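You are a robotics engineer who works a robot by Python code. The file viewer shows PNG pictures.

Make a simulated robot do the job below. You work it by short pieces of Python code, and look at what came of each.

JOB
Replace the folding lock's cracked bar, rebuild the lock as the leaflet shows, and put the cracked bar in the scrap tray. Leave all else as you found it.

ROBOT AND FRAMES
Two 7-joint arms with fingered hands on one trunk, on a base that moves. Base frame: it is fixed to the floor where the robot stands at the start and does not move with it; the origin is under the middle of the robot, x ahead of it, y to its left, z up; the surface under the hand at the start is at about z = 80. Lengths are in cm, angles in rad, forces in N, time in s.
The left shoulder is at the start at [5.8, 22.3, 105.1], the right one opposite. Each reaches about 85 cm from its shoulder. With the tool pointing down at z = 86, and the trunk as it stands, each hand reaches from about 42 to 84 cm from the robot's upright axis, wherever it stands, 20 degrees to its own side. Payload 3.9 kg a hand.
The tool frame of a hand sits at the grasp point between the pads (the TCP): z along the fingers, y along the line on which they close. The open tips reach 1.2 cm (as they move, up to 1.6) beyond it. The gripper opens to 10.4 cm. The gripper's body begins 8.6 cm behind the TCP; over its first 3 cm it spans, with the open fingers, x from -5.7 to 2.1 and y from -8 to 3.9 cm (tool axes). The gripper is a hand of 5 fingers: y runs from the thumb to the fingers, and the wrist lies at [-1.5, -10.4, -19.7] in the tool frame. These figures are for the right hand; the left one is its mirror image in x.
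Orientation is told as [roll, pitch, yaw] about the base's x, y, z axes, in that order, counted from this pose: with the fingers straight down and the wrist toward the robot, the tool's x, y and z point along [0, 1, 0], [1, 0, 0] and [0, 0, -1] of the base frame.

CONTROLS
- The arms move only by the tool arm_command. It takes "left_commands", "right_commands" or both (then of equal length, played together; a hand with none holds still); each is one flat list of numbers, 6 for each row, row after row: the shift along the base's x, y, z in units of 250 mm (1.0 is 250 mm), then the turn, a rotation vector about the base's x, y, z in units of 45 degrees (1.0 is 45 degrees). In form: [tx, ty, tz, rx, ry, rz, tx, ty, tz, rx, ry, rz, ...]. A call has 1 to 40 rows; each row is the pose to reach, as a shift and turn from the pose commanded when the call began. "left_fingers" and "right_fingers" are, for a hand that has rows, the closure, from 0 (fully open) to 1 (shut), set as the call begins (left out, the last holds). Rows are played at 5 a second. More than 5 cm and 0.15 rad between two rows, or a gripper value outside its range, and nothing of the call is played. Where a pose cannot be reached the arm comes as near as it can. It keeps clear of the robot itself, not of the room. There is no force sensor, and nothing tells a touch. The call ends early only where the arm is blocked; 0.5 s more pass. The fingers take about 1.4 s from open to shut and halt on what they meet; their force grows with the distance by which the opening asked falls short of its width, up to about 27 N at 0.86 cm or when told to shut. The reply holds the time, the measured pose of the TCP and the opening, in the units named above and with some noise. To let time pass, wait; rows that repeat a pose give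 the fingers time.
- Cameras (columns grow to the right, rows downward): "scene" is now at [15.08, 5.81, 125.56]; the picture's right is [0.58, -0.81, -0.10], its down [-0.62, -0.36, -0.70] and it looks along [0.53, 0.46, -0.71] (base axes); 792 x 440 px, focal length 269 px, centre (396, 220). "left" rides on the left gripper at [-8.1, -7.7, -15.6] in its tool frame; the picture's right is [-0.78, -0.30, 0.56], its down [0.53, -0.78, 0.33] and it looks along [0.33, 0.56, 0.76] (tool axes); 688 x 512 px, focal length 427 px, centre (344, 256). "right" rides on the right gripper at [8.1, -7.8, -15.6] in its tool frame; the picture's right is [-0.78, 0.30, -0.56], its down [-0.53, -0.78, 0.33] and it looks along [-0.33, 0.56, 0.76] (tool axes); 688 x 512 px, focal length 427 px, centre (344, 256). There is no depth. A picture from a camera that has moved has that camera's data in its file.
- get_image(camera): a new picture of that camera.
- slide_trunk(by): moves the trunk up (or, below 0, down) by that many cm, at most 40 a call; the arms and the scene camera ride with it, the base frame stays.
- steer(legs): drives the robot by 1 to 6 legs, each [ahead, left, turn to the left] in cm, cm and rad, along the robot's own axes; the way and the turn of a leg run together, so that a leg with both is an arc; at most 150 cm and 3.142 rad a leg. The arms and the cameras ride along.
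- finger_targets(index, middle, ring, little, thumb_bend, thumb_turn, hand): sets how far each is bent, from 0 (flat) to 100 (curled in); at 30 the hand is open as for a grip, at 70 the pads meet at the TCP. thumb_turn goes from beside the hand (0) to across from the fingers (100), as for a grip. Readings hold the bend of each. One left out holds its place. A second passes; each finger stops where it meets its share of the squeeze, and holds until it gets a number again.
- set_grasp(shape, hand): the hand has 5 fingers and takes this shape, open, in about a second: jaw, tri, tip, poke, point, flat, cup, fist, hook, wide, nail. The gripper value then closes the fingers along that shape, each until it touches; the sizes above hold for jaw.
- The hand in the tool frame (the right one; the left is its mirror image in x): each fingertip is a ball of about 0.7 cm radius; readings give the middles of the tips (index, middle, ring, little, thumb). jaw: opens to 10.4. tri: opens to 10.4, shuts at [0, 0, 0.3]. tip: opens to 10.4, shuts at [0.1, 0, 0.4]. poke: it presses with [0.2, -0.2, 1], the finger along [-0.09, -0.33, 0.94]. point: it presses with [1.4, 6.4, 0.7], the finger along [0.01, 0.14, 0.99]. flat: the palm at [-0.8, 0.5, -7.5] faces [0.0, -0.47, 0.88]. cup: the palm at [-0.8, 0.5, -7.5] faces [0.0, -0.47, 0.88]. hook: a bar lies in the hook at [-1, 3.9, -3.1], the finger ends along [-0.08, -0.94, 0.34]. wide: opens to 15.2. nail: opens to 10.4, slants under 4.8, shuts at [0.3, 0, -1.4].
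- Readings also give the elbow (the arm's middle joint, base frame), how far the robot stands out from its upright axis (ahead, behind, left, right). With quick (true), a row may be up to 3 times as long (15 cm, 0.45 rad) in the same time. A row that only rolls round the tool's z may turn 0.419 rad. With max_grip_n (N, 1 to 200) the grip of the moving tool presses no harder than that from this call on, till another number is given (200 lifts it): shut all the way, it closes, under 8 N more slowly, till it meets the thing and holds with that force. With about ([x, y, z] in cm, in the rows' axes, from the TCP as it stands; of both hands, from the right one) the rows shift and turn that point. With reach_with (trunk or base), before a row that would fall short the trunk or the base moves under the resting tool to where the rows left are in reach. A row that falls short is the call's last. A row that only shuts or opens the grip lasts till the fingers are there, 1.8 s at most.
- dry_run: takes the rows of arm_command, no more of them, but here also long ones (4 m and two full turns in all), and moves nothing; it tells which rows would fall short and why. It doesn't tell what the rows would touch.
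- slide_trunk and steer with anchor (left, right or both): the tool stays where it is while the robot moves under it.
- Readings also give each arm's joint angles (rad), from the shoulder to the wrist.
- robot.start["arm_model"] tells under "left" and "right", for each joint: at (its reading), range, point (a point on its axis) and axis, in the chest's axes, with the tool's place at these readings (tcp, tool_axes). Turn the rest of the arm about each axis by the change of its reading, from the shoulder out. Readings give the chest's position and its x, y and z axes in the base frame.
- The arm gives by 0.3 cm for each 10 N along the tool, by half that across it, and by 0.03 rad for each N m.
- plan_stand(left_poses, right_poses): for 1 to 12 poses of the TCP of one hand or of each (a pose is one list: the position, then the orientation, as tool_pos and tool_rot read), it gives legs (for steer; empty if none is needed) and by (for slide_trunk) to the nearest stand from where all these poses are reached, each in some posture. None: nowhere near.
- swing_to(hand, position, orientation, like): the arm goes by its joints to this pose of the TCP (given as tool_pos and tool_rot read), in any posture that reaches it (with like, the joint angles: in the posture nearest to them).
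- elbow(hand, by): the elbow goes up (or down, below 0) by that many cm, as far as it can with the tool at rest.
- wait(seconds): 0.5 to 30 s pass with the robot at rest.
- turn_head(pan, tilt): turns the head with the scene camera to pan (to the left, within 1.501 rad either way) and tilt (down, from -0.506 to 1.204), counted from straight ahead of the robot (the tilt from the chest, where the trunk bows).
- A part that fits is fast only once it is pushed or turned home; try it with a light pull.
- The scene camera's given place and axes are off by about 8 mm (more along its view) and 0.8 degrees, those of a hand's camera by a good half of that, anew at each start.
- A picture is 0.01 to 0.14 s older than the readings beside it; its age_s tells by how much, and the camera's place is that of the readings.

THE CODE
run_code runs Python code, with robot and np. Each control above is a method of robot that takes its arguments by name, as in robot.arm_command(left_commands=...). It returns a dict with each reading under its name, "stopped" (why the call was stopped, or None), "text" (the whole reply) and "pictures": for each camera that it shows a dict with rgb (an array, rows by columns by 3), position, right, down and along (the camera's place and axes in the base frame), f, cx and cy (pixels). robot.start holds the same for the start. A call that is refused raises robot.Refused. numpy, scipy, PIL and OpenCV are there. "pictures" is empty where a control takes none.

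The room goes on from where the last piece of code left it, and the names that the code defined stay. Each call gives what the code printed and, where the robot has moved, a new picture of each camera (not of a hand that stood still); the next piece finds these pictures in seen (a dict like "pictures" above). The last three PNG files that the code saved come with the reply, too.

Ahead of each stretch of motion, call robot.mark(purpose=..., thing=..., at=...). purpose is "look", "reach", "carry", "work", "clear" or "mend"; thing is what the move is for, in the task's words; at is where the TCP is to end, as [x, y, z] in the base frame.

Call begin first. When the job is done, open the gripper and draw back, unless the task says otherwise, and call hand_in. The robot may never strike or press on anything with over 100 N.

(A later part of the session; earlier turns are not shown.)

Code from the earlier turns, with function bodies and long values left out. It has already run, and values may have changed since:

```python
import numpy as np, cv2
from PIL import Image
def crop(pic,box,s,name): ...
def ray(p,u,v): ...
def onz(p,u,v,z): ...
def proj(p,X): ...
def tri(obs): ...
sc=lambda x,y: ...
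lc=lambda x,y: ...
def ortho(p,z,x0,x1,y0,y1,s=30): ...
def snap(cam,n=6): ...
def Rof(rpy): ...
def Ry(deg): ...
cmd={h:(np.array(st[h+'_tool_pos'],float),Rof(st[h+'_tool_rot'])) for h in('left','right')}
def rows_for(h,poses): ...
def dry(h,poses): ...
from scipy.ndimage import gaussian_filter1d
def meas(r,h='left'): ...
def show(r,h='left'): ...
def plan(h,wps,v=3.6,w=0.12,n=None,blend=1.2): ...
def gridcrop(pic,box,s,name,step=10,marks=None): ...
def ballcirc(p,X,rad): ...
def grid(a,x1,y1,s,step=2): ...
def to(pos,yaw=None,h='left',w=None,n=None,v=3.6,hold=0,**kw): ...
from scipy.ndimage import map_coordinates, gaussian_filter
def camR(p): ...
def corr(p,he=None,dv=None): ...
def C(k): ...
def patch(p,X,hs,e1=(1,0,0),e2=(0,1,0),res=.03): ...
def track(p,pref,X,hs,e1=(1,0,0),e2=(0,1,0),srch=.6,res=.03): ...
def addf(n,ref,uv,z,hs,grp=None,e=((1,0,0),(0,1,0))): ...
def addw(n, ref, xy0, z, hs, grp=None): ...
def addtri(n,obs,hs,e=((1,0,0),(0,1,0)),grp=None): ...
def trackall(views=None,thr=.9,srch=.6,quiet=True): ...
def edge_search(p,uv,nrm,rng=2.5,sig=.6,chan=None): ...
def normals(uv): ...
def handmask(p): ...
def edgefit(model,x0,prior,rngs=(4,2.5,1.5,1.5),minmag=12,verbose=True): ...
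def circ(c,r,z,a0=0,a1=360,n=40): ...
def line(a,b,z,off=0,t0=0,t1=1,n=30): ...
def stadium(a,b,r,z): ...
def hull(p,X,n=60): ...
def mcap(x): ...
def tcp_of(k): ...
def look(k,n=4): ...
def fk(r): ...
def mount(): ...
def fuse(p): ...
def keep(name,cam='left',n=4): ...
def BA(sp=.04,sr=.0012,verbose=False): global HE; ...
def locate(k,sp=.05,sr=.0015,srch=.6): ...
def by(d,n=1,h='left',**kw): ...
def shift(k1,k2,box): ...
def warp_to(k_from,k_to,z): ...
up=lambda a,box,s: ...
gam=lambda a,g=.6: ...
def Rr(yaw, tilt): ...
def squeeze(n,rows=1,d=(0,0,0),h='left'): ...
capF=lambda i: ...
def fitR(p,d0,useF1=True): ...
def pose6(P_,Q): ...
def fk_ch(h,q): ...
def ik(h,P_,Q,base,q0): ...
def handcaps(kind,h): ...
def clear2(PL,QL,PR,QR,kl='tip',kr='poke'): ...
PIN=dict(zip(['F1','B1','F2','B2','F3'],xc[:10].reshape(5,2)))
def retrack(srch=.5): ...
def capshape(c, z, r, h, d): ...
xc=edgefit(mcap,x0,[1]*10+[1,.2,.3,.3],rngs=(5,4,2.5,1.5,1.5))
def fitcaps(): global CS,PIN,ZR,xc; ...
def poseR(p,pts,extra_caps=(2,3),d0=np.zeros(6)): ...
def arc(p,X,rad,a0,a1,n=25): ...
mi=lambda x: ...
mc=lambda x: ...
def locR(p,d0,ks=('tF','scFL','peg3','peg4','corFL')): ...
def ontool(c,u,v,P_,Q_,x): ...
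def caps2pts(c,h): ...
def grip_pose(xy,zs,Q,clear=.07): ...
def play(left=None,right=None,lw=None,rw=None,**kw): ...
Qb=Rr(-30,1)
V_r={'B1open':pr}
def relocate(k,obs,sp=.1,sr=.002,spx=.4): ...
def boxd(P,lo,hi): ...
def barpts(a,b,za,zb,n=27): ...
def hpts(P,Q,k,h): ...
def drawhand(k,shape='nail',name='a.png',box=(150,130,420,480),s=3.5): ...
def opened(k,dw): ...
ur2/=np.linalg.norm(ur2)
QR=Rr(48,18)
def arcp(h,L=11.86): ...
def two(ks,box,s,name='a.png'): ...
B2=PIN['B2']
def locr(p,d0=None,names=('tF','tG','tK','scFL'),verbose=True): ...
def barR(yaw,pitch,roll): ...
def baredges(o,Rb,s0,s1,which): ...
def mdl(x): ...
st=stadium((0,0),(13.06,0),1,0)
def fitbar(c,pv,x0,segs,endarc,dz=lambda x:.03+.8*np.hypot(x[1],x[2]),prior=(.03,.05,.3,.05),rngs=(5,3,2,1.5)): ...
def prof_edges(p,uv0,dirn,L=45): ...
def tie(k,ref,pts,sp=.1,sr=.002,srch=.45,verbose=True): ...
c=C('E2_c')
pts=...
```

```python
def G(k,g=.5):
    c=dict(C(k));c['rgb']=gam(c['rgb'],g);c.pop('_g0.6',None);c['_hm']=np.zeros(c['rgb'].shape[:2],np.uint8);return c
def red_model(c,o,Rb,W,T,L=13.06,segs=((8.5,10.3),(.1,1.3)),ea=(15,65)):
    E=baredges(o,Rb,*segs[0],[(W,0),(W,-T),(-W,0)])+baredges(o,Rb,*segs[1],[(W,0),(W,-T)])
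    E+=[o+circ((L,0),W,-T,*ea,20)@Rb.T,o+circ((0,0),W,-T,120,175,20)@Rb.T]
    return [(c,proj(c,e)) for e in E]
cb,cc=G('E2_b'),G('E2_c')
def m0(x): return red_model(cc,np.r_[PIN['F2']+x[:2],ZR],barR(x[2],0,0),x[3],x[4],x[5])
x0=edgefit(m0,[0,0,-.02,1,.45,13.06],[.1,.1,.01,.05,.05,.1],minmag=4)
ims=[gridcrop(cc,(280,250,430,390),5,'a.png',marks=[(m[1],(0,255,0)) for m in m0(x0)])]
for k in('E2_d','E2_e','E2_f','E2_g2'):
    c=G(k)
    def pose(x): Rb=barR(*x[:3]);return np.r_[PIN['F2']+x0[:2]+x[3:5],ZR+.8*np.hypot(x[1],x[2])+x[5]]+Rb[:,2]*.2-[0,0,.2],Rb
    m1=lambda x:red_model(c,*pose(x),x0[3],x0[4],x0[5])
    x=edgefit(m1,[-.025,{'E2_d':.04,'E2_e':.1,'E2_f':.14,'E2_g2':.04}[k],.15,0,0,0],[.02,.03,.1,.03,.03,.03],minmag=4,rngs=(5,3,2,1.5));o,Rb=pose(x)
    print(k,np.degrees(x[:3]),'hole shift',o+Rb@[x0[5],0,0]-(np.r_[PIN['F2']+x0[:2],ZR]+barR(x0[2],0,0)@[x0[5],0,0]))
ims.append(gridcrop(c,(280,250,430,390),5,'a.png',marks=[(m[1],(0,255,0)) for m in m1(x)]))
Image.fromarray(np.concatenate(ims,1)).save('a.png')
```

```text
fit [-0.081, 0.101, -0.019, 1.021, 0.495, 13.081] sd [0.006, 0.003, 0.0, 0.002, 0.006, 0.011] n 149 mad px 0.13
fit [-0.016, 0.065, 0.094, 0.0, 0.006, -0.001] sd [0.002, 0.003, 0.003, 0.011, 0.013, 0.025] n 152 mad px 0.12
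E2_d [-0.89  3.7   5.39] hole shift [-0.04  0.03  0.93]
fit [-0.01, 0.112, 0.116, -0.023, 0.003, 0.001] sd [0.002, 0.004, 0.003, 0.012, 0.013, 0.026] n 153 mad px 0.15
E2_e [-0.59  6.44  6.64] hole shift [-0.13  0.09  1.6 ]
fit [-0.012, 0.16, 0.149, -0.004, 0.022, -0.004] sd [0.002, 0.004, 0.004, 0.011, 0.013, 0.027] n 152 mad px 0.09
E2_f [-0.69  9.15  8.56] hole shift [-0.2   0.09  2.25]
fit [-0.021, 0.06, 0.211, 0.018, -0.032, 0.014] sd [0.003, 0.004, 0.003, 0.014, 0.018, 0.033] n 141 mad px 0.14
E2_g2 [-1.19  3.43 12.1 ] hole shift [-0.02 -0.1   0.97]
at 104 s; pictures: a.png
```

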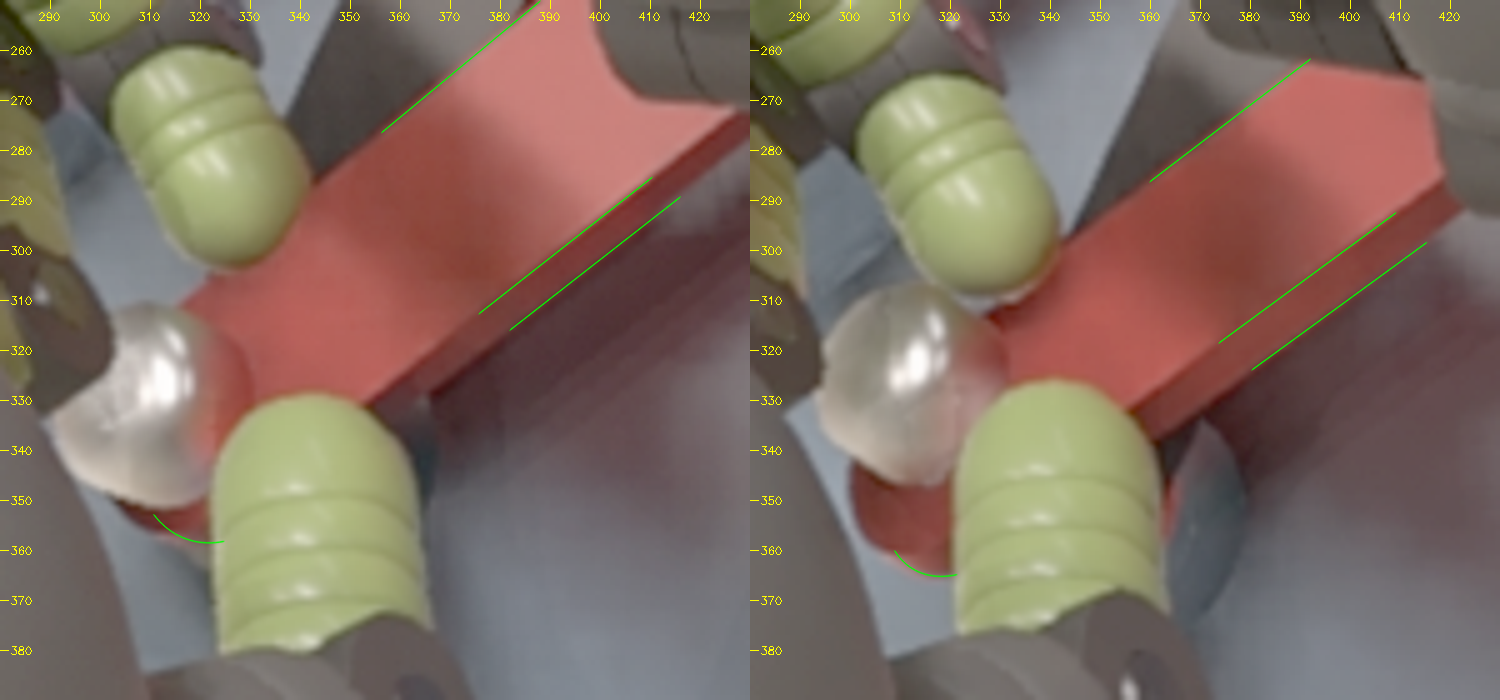

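```python
BT=.5
ub3=(B2-PIN['F3']);ub3/=np.linalg.norm(ub3);vb3=np.array([-ub3[1],ub3[0]])
for k,s0,s1 in(('E2_b',8.6,10.6),('E2_c',8.6,10.6),('E2_f',8.2,9.0),('E2_g2',8.0,10.2)):
    c=G(k);s=np.linspace(s0,s1,25)[:,None]
    x=edgefit(lambda x:[(c,proj(c,np.c_[PIN['F3']+ub3*s+vb3*(-1+x[0]*s/13.06),np.full(25,82.51)]))],[0.3 if k=='E2_f' else 0],[1],minmag=3,rngs=(6,3,2,1.5))
c=G('E2_g2');mk=[(proj(c,stadium(PIN['F3'],B2,1,82.51)),(0,255,255)),(proj(c,stadium(PIN['F3'],B2,1,82.01)),(0,155,155)),(proj(c,circ(B2,1.2,80.78)),(255,255,0)),(proj(c,circ(B2,1.2,82.0)),(255,255,0))]
gridcrop(c,(320,250,420,390),7,'a.png',marks=mk);
```

```text
fit [0.067] sd [0.006] n 25 mad px 0.07
fit [0.086] sd [0.007] n 22 mad px 0.1
fit [0.272] sd [0.006] n 25 mad px 0.06
fit [0.095] sd [0.007] n 24 mad px 0.12
at 104 s; pictures: a.png
```

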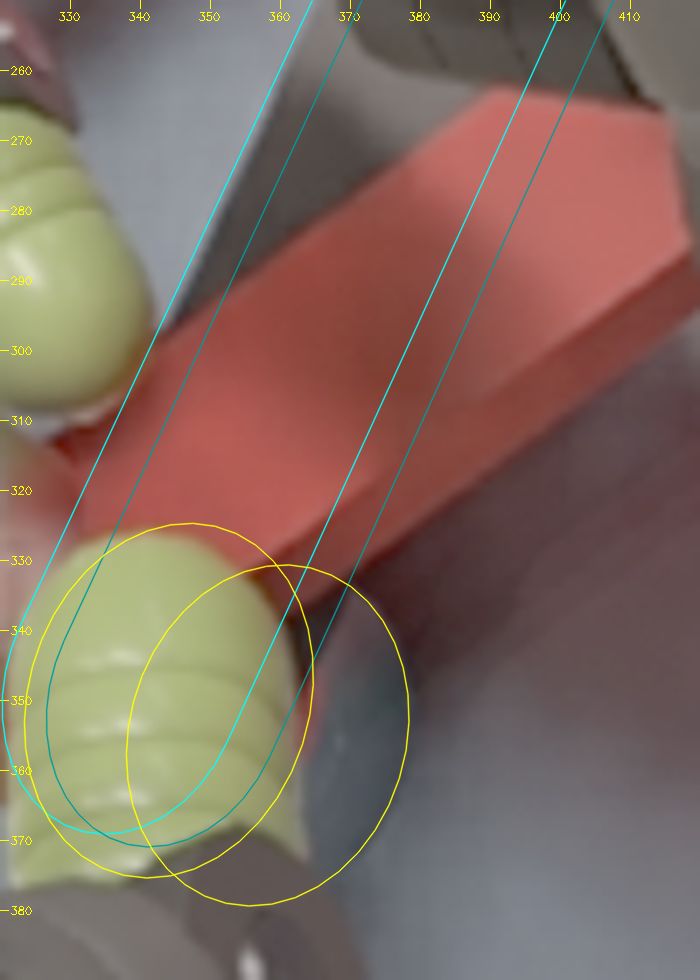

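```python
GP=np.array([-.2,-.15,-.8]);p0,Q0=cmd['left'];W0=p0+Q0@GP
def at(d,tilt,yaw=-98): Q=Rr(yaw,tilt);return (W0+np.array(d,float)-Q@GP,Q)
ps=[at((-.03,0,.25),5.5),at((-.04,.15,.42),8.5),at((-.04,.5,.42),11),at((-.02,.68,.3),12),at((0,.7,.05),12)]
print(dry('left',ps))
r=play(left=ps)
look('E2_h');tie('E2_h','E2_c',pts,verbose=False)
def redpose(k,xi):
    c=G(k);m1=lambda x:red_model(c,*pose(x),x0[3],x0[4],x0[5])
    x=edgefit(m1,xi,[.02,.03,.1,.03,.03,.03],minmag=4,rngs=(5,3,2,1.5));o,Rb=pose(x)
    print(k,np.degrees(x[:3]),'hole shift',o+Rb@[x0[5],0,0]-(np.r_[PIN['F2']+x0[:2],ZR]+barR(x0[2],0,0)@[x0[5],0,0]))
    gridcrop(c,(270,240,430,400),5,'b.png',marks=[(m[1],(0,255,0)) for m in m1(x)]+[(proj(c,stadium(PIN['F3'],B2,1,82.51)),(0,255,255))]);return x
x=redpose('E2_h',[.03,.07,.07,0,0,0])
two(['E2_g2','E2_h'],(250,220,430,420),4)
```

```text
every row is in reach
left fingertips at the last pose, as now bent (base frame): [[54.7, 29.5, 84.7], [56.1, 31.5, 89.0], [57.8, 31.6, 89.6], [59.1, 31.7, 90.1], [55.1, 31.9, 84.3]]
t 105.3 stopped None pos [55.04 30.12 83.37] err [-0.16 -0.29  0.  ] rot [0.008, -0.211, -1.71] w 0.88 tips [-0.25, 1.17, -1.22] [-0.33, -1.29, -1.49] chest [3.31, 8.19, 105.75]
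E2_h feat 0 rms 0 tcp [55.09 30.12 83.43] rpy [0.0085, -0.2108, -1.7109] err [-0.11 -0.3   0.06]
E2_h [-0.9 -0.4  1.2  0.2  0.   0.3 -0.1  0. ] tcp [55.07 30.21 83.58] err [-0.12 -0.2   0.21] rpy [0.0095, -0.2079, -1.7114]
fit [0.033, 0.07, 0.066, -0.028, -0.146, 0.019] sd [0.005, 0.006, 0.008, 0.019, 0.031, 0.041] n 78 mad px 0.35
E2_h [1.91 3.99 3.76] hole shift [-0.08  0.52  1.01]
at 105 s; pictures: scene, left, b.png, a.png
```

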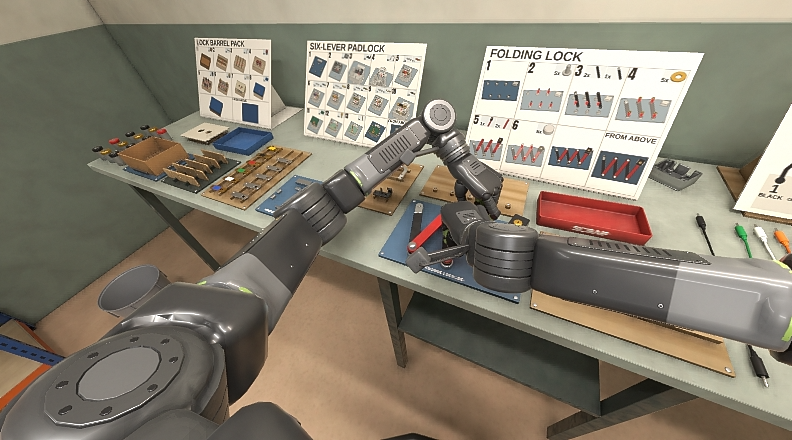

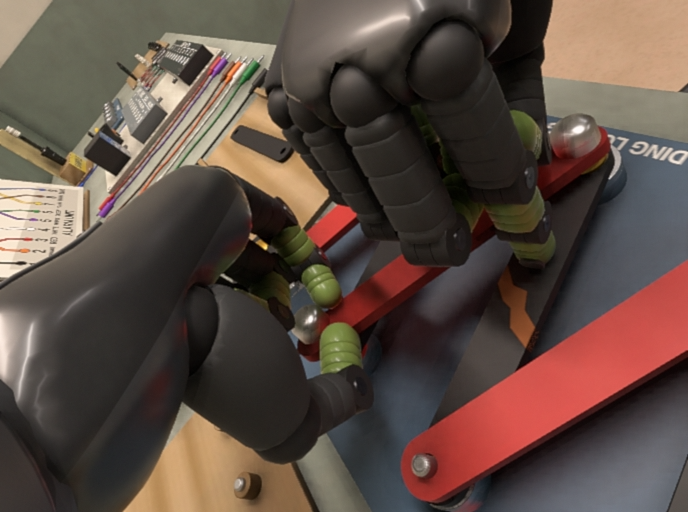

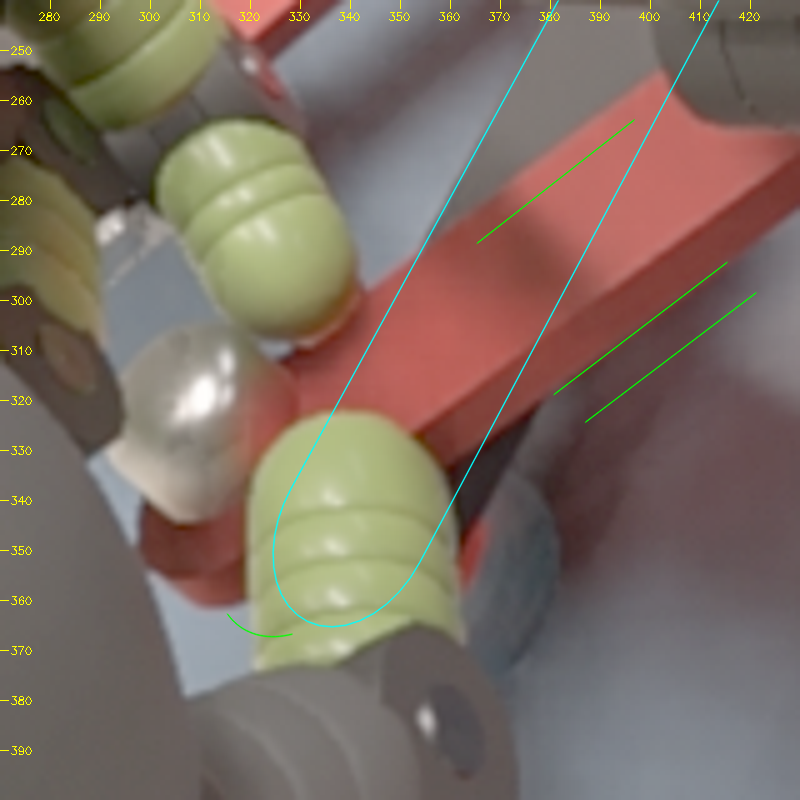

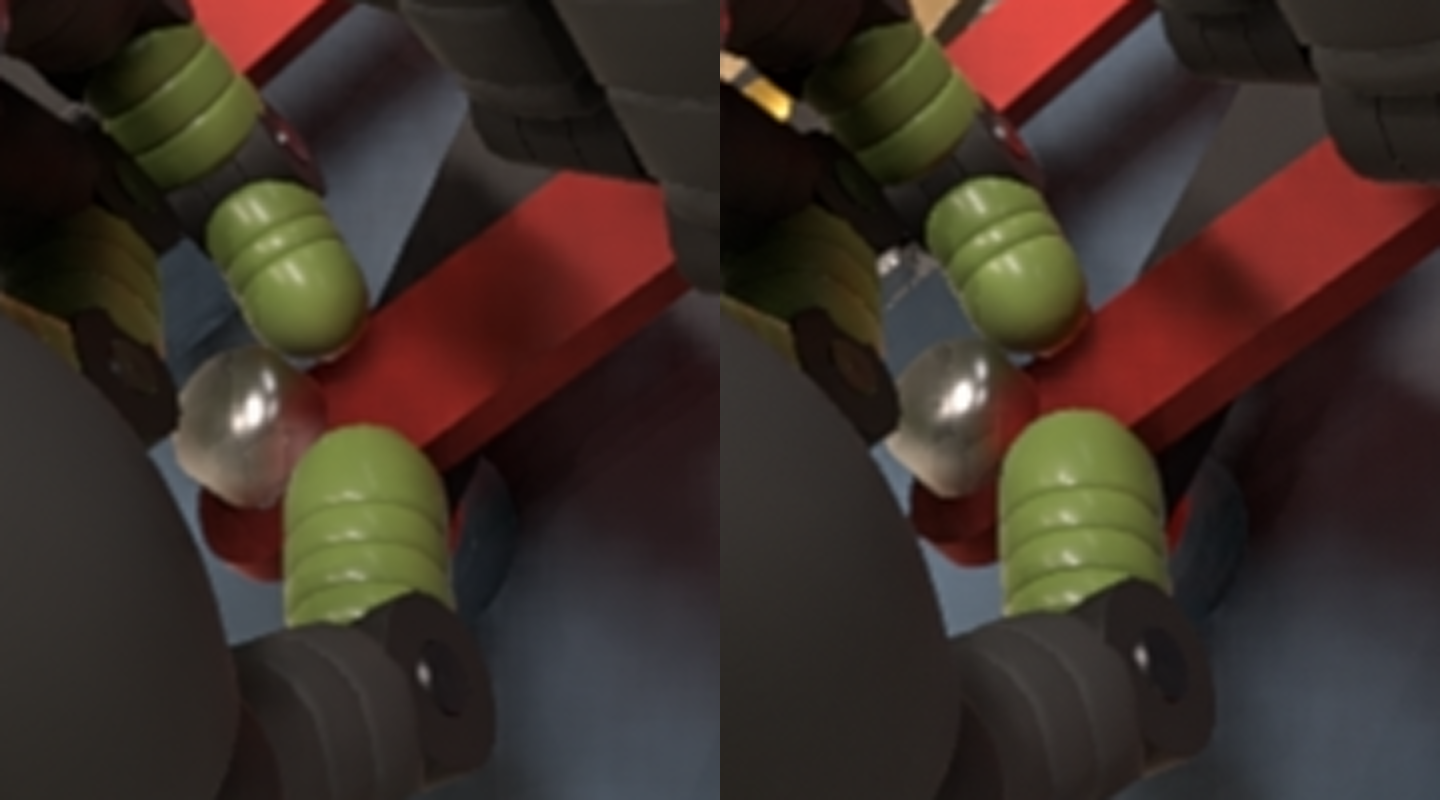

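```python
x=redpose('E2_h',[.0,.075,.2,0,0,0])
c=G('E2_h');s=np.linspace(8,9.5,25)[:,None]
edgefit(lambda x:[(c,proj(c,np.c_[PIN['F3']+ub3*s+vb3*(-1+x[0]*s/13.06),np.full(25,82.51)]))],[0],[1],minmag=3,rngs=(6,3,2,1.5))
o,Rb=pose(x)
xcap=edgefit(lambda y:[(c,hull(c,o+capshape((13.06+y[0],y[1]),0,*xc[11:])@Rb.T)[np.r_[8:16,33:48]])],[-.1,-.35],[.5,.5],rngs=(5,3,2,1.5))
gridcrop(c,(270,280,370,380),8,'a.png',marks=[(hull(c,o+capshape((13.06+xcap[0],xcap[1]),0,*xc[11:])@Rb.T),(255,0,255)),(proj(c,o+st@Rb.T),(0,255,0)),(proj(c,circ(B2+[-.08,.1],.36,83.55)),(255,255,0))]);
```

```text
fit [0.029, 0.11, 0.178, -0.004, -0.105, -0.002] sd [0.003, 0.004, 0.003, 0.012, 0.021, 0.027] n 145 mad px 0.16
E2_h [ 1.64  6.28 10.2 ] hole shift [-0.11  0.48  1.59]
fit [-0.04] sd [0.008] n 24 mad px 0.08
fit [0.014, -0.406] sd [0.013, 0.011] n 9 mad px 0.09
at 105 s; pictures: b.png, a.png
```

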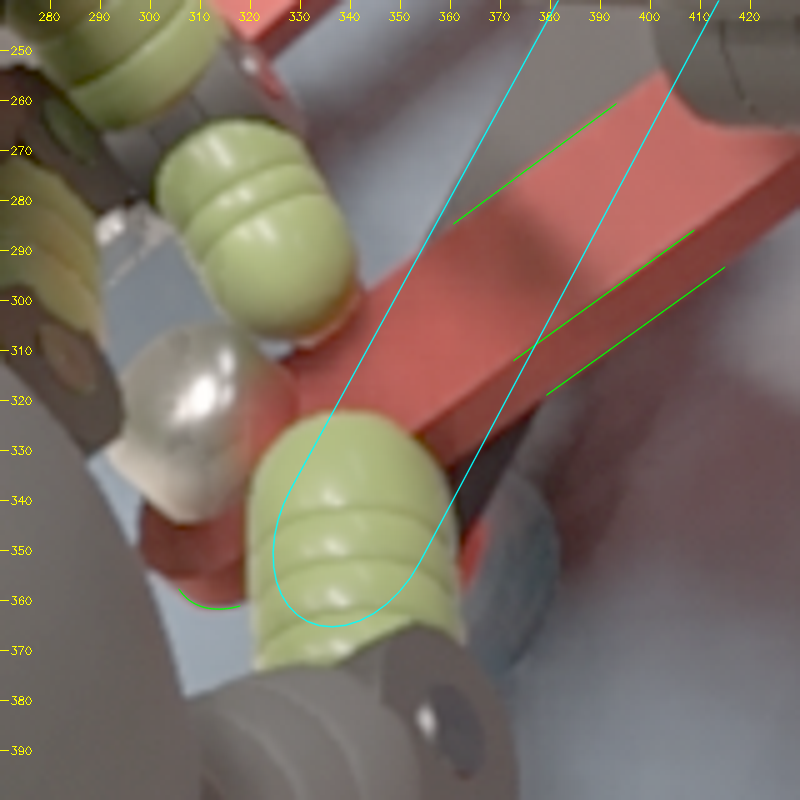

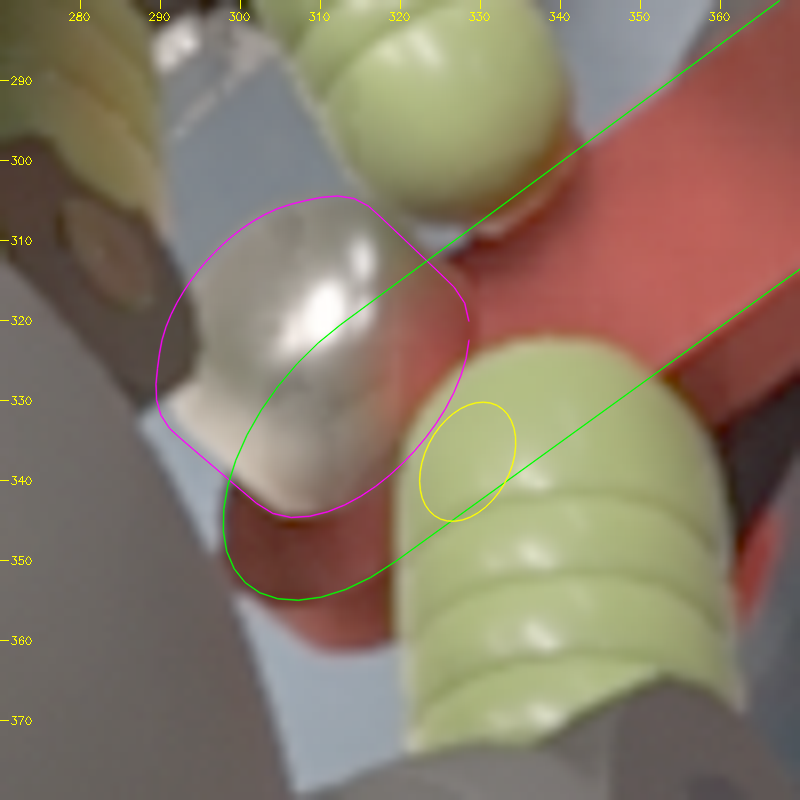

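```python
r=play(left=[at((.02,.8,-.2),12),at((.04,.85,-.4),12),at((.05,.85,-.52),12)])
look('E2_i');tie('E2_i','E2_h',pts,verbose=False)
x=redpose('E2_i',[.035,.07,.15,0,-.1,0])
two(['E2_h','E2_i'],(250,220,430,420),4)
```

```text
t 106.5 stopped None pos [55.28 30.15 83.35] err [ 0.03 -0.41  0.55] rot [0.011, -0.215, -1.706] w 0.97 tips [-0.57, 1.4, -1.23] [-0.41, -1.19, -1.55] chest [3.24, 8.09, 105.83]
E2_i feat 0 rms 0 tcp [55.31 30.11 83.37] rpy [0.0106, -0.2145, -1.7072] err [ 0.06 -0.45  0.57]
E2_i [ 0.3 -0.  -0.4 -0.  -0.2  0.1  0.2 -0.2] tcp [55.3  30.12 83.42] err [ 0.05 -0.44  0.62] rpy [0.011, -0.2144, -1.7076]
fit [0.014, 0.025, 0.232, 0.02, -0.086, -0.027] sd [0.004, 0.005, 0.014, 0.017, 0.029, 0.041] n 106 mad px 0.35
E2_i [ 0.81  1.41 13.3 ] hole shift [0.01 0.3  0.48]
at 107 s; pictures: scene, b.png, a.png
```

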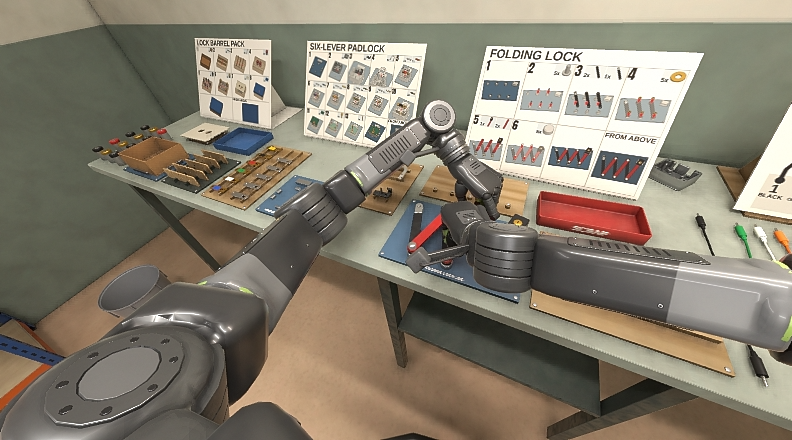

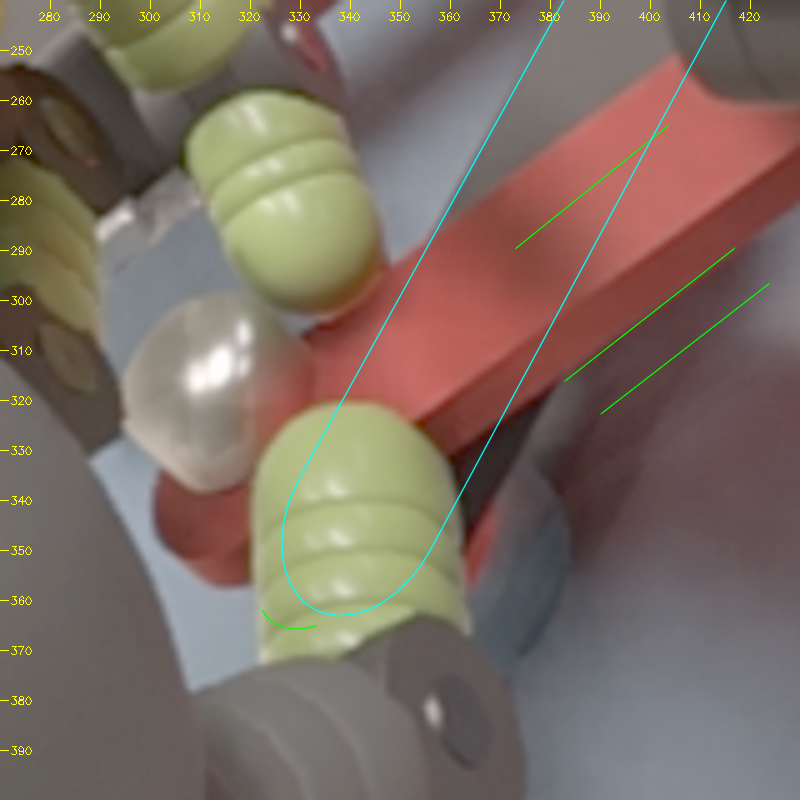

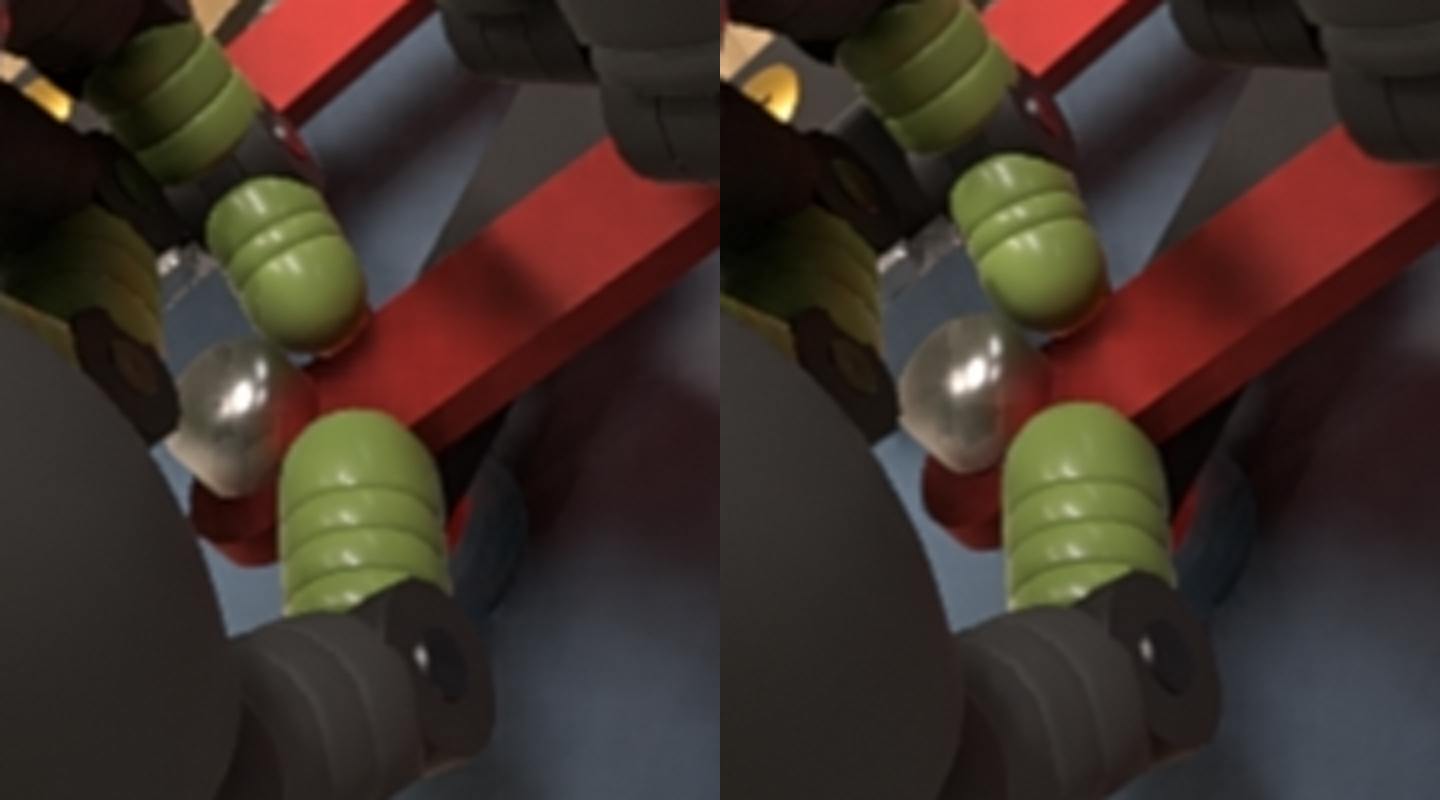

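```python
r=play(left=[at((-.02,.72,-.15),12),at((-.05,.66,.02),12)])
robot.mark(purpose='clear',thing='middle red bar',at=[55.2,30.3,86.5])
r=play(left=[cmd['left']]*2,lw=2.9)
look('E2_j');tie('E2_j','E2_h',pts,verbose=False)
two(['E2_i','E2_j'],(250,220,430,420),4)
```

```text
t 108.8 stopped None pos [55.27 30.27 83.39] err [ 0.12 -0.1   0.05] rot [0.009, -0.212, -1.706] w 0.97 tips [-0.57, 1.4, -1.23] [-0.48, -1.29, -1.45] chest [3.37, 8.13, 105.86]
t 110.7 stopped None pos [55.07 30.22 83.22] err [-0.08 -0.15 -0.12] rot [0.006, -0.207, -1.713] w 2.99 tips [-0.19, 2.24, -1.42] [-0.19, -2.12, -1.48] chest [3.38, 8.17, 105.63]
E2_j feat 0 rms 0 tcp [55.11 30.25 83.23] rpy [0.0049, -0.2066, -1.7116] err [-0.04 -0.12 -0.11]
E2_j [ 0.2  0.1 -0.3 -0.1  0.   0.1  0.  -0.2] tcp [55.1  30.27 83.25] err [-0.04 -0.1  -0.09] rpy [0.0036, -0.2105, -1.7109]
at 111 s; pictures: scene, left, a.png
```

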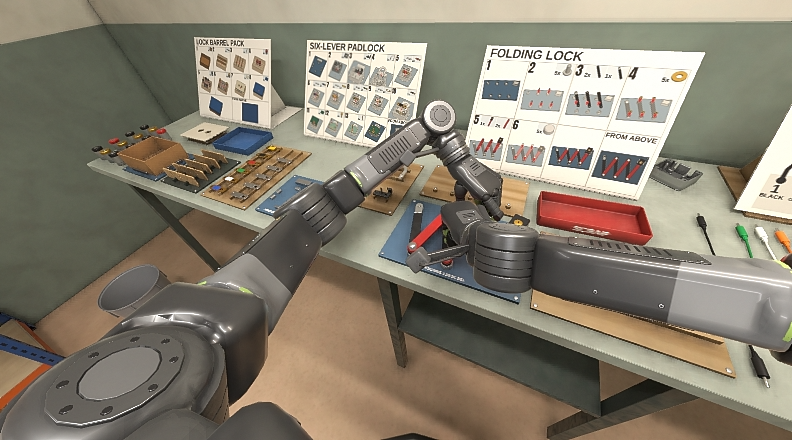

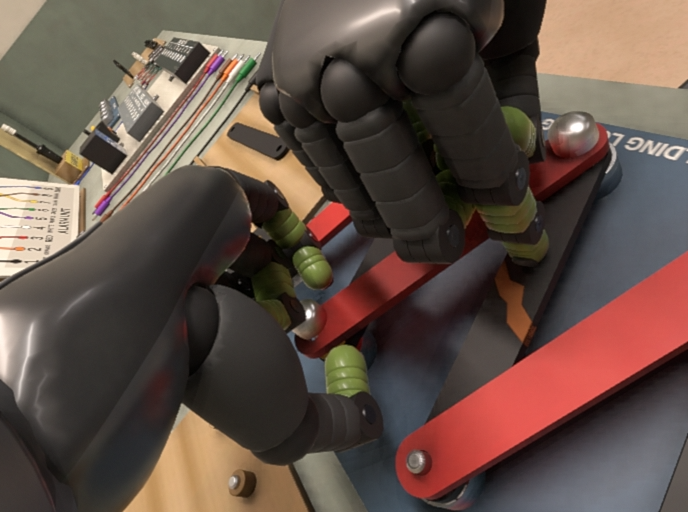

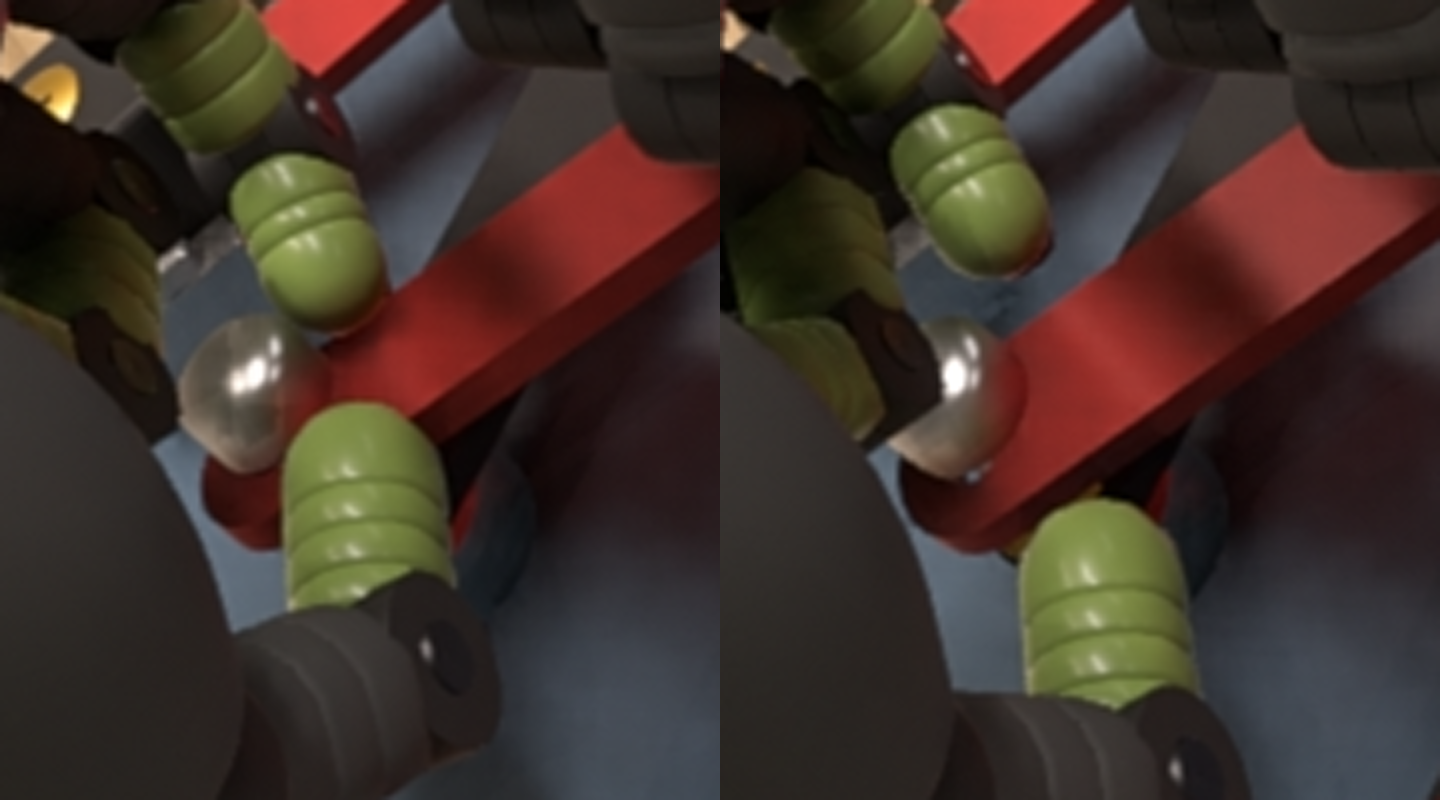

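```python
x=redpose('E2_j',[.025,.09,.0,0,-.1,0]);o,Rb=pose(x);c=G('E2_j')
hm=np.zeros((512,688),np.uint8);cv2.fillPoly(hm,[np.array([[280,290],[300,297],[306,310],[305,320],[293,332],[280,340]])],1);c['_hm']=hm
xcap=edgefit(lambda y:[(c,hull(c,o+capshape((13.06+y[0],y[1]),0,*xc[11:])@Rb.T))],[0,-.5],[.5,.5],rngs=(5,3,2,1.5),minmag=6)
CP=o+Rb@[13.06+xcap[0],xcap[1],0];print(CP)
gridcrop(c,(270,280,390,380),8,'a.png',marks=[(hull(c,o+capshape((13.06+xcap[0],xcap[1]),0,*xc[11:])@Rb.T),(255,0,255)),(proj(c,o+st@Rb.T),(0,255,0)),(proj(c,circ(B2,.8,82.66)),(255,255,0)),(proj(c,stadium(PIN['F3'],B2,1,82.51)),(0,255,255))]);
```

```text
fit [0.014, 0.099, -0.027, 0.008, -0.042, -0.009] sd [0.003, 0.004, 0.003, 0.013, 0.021, 0.029] n 158 mad px 0.1
E2_j [ 0.82  5.65 -1.55] hole shift [-0.07  0.4   1.36]
fit [-0.074, -0.47] sd [0.006, 0.007] n 31 mad px 0.24
[56.   29.94 84.5 ]
at 111 s; pictures: b.png, a.png
```

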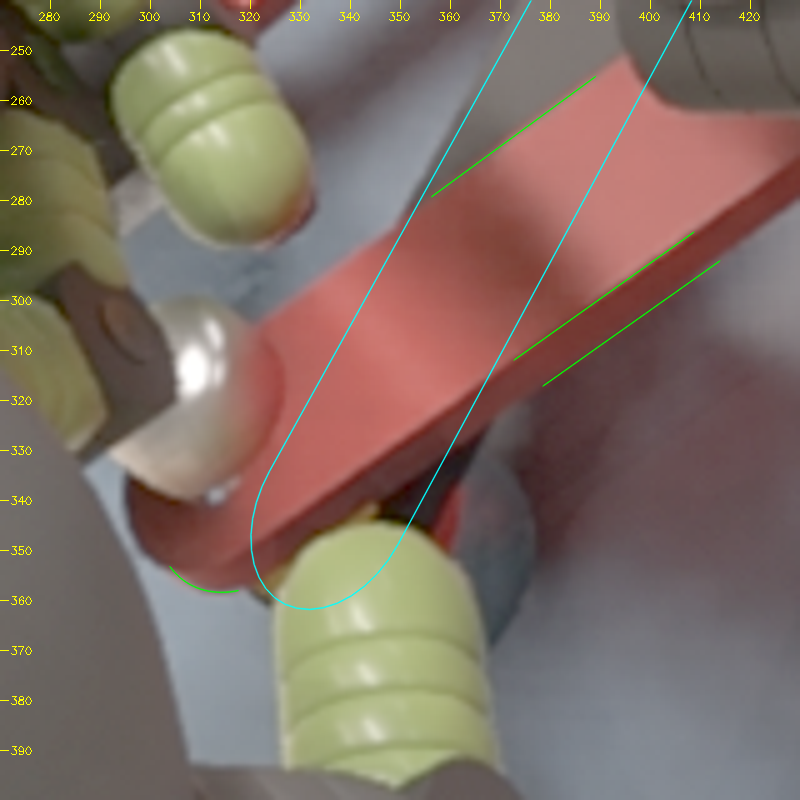

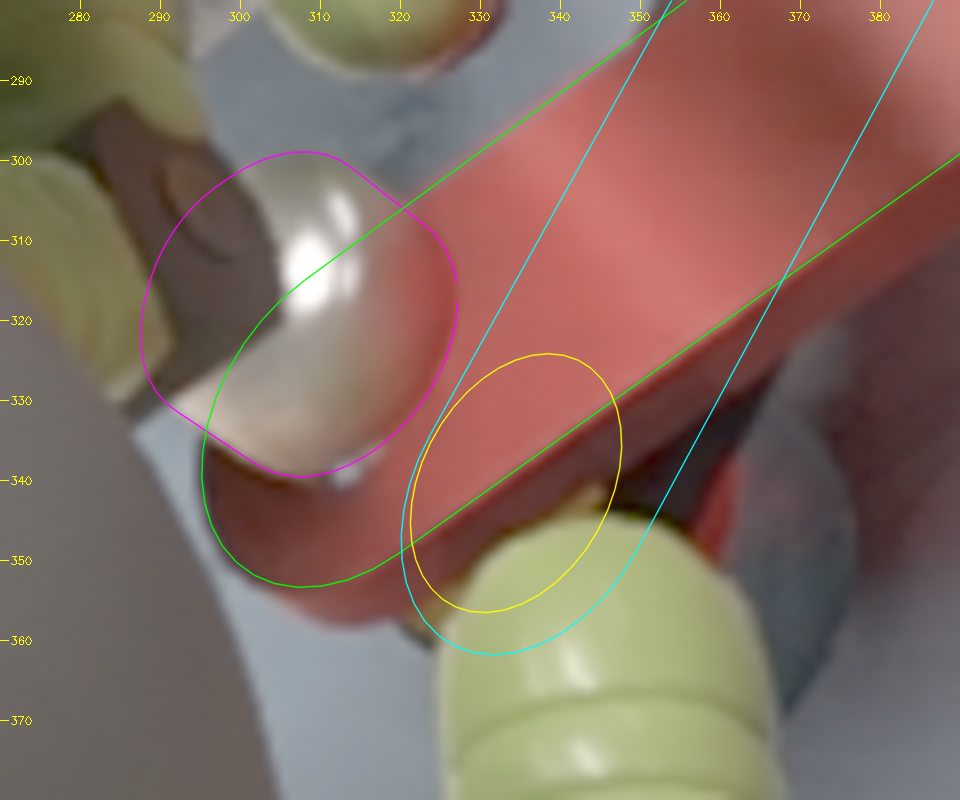

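```python
PC=grip_pose(CP[:2],CP[2],Qb,.28);print(PC)
p0,Q0=cmd['left'];ERR=np.array([-.08,-.15,-.12])
pl=plan('left',[(p0+[0,0,2.3],Rr(-98,8)),(PC-ERR+[0,0,2.2],Rr(-60,2)),(PC-ERR+[0,0,1.9],Qb),(PC-ERR+[0,0,1.2],Qb)],blend=.5,w=.135)
q0=cmd['right'][0];QW=Rr(65,18)
pr_=plan('right',[(q0+[0,0,3.5],QR),(q0+[-1,-6,8],Rr(52,18)),((46,12,93),QW)],blend=.8,n=10)
pr_+=[pr_[-1]]*(len(pl)-len(pr_))
a,ra=opened('nail',1.6)
for (p,Q),(p2,Q2) in zip(pl,pr_):
    X=p+ERR+a@Q.T;X2,r2=hpts(p2,Q2,'poke','right');print(p,round((boxd(X,(55.65,21.4,82),(60,24.5,85.1))-ra).min(),1),round((X[:,2]-ra).min(),1),p2,round((X2[:,2]-r2).min(),1),round(float(clear2(p,Q,p2,Q2,'nail')),1))
print(robot.dry_run(left_commands=rows_for('left',pl),right_commands=rows_for('right',pr_))['text'])
```

```text
[56.16 30.16 84.03]
[55.15 30.37 84.07] 1.6 84.1 [47.11 32.39 83.42] 82.5 2.7
[55.19 30.37 85.64] 2.3 85.8 [47.1  32.34 85.42] 84.4 2.6
[55.41 30.36 85.81] 2.1 86.1 [46.77 30.35 87.78] 86.8 2.5
[55.63 30.34 85.95] 2.1 86.3 [46.33 27.68 89.78] 88.8 3.6
[55.85 30.33 86.1 ] 2.1 86.5 [46.1  24.66 91.02] 90.0 5.4
[56.07 30.32 86.24] 2.2 86.7 [46.07 21.33 91.54] 90.6 7.8
[56.24 30.31 86.33] 2.3 86.8 [46.05 18.   92.06] 91.1 10.5
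[56.24 30.31 86.26] 2.4 86.7 [46.02 14.67 92.58] 91.6 12.6
[56.24 30.31 86.18] 2.6 86.7 [46.01 12.67 92.9 ] 91.9 12.7
[56.24 30.31 86.1 ] 2.9 86.6 [46. 12. 93.] 92.0 11.7
[56.24 30.31 85.87] 2.9 86.4 [46. 12. 93.] 92.0 10.7
[56.24 30.31 85.35] 2.7 85.8 [46. 12. 93.] 92.0 10.4
every row is in reach
left fingertips at the last pose, as now bent (base frame): [[57.9, 28.9, 86.6], [56.3, 31.1, 90.0], [56.8, 32.7, 90.8], [57.3, 33.7, 91.5], [54.1, 31.1, 86.7]]
right fingertips at the last pose, as now bent (base frame): [[45.8, 12.1, 92.5], [45.9, 9.9, 97.1], [47.1, 8.7, 97.9], [48.1, 7.9, 98.4], [44.7, 10.8, 96.6]]
at 111 s; pictures: scene
```

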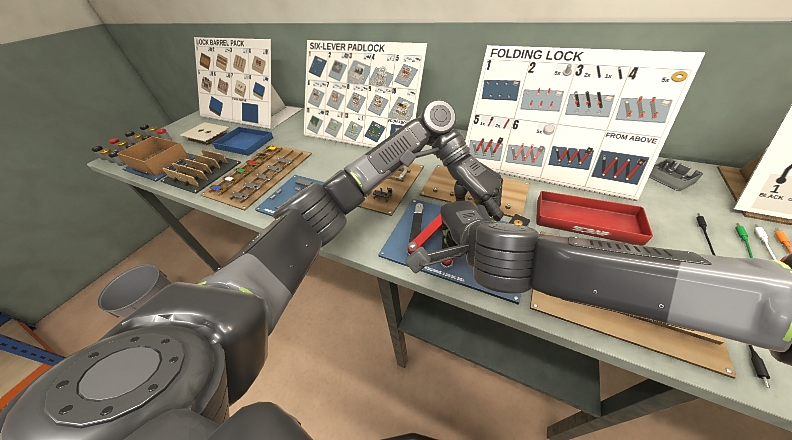

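```python
robot.mark(purpose='reach',thing='loose push-on cap of the back right joint',at=[float(x) for x in PC])
r=play(left=pl,right=pr_,lw=2.7)
look('B2_a');V_r['B2_a']=snap('right',6)
c=G('B2_a',.7)
mk=[(hull(c,o+capshape((13.06+xcap[0],xcap[1]),0,*xc[11:])@Rb.T),(255,0,255)),(proj(c,o+st@Rb.T),(0,255,0)),(proj(c,circ(B2,1.2,80.78)),(255,255,0)),(proj(c,stadium(PIN['F3'],B2,1,82.51)),(0,255,255))]
gridcrop(c,(280,260,440,400),6,'a.png',marks=mk)
u,v=proj(V_r['B2_a'],np.r_[B2,83]).astype(int);crop(V_r['B2_a'],(u-150,v-100,u+60,v+100),5,'b.png')
```

```text
t 114.2 stopped None pos [56.13 30.11 85.16] err [-0.11 -0.2  -0.19] rot [-0.004, -0.015, -0.528] w 2.67 tips [-0.2, 2.13, -1.43] [-0.19, -2.12, -1.48] chest [3.43, 8.21, 105.94]
t 114.2 stopped None pos [46.06 12.05 92.76] err [ 0.06  0.05 -0.24] rot [0.001, -0.308, 1.127] w 0.03 tips [0.26, -0.24, 0.2] [0.67, -0.33, -4.06] chest [3.43, 8.21, 105.94]
B2_a feat 2 rms 0.1 tcp [56.12 30.02 85.17] rpy [-0.0018, -0.0147, -0.5299] err [-0.12 -0.29 -0.19]
at 114 s; pictures: scene, right, left, a.png, b.png
```

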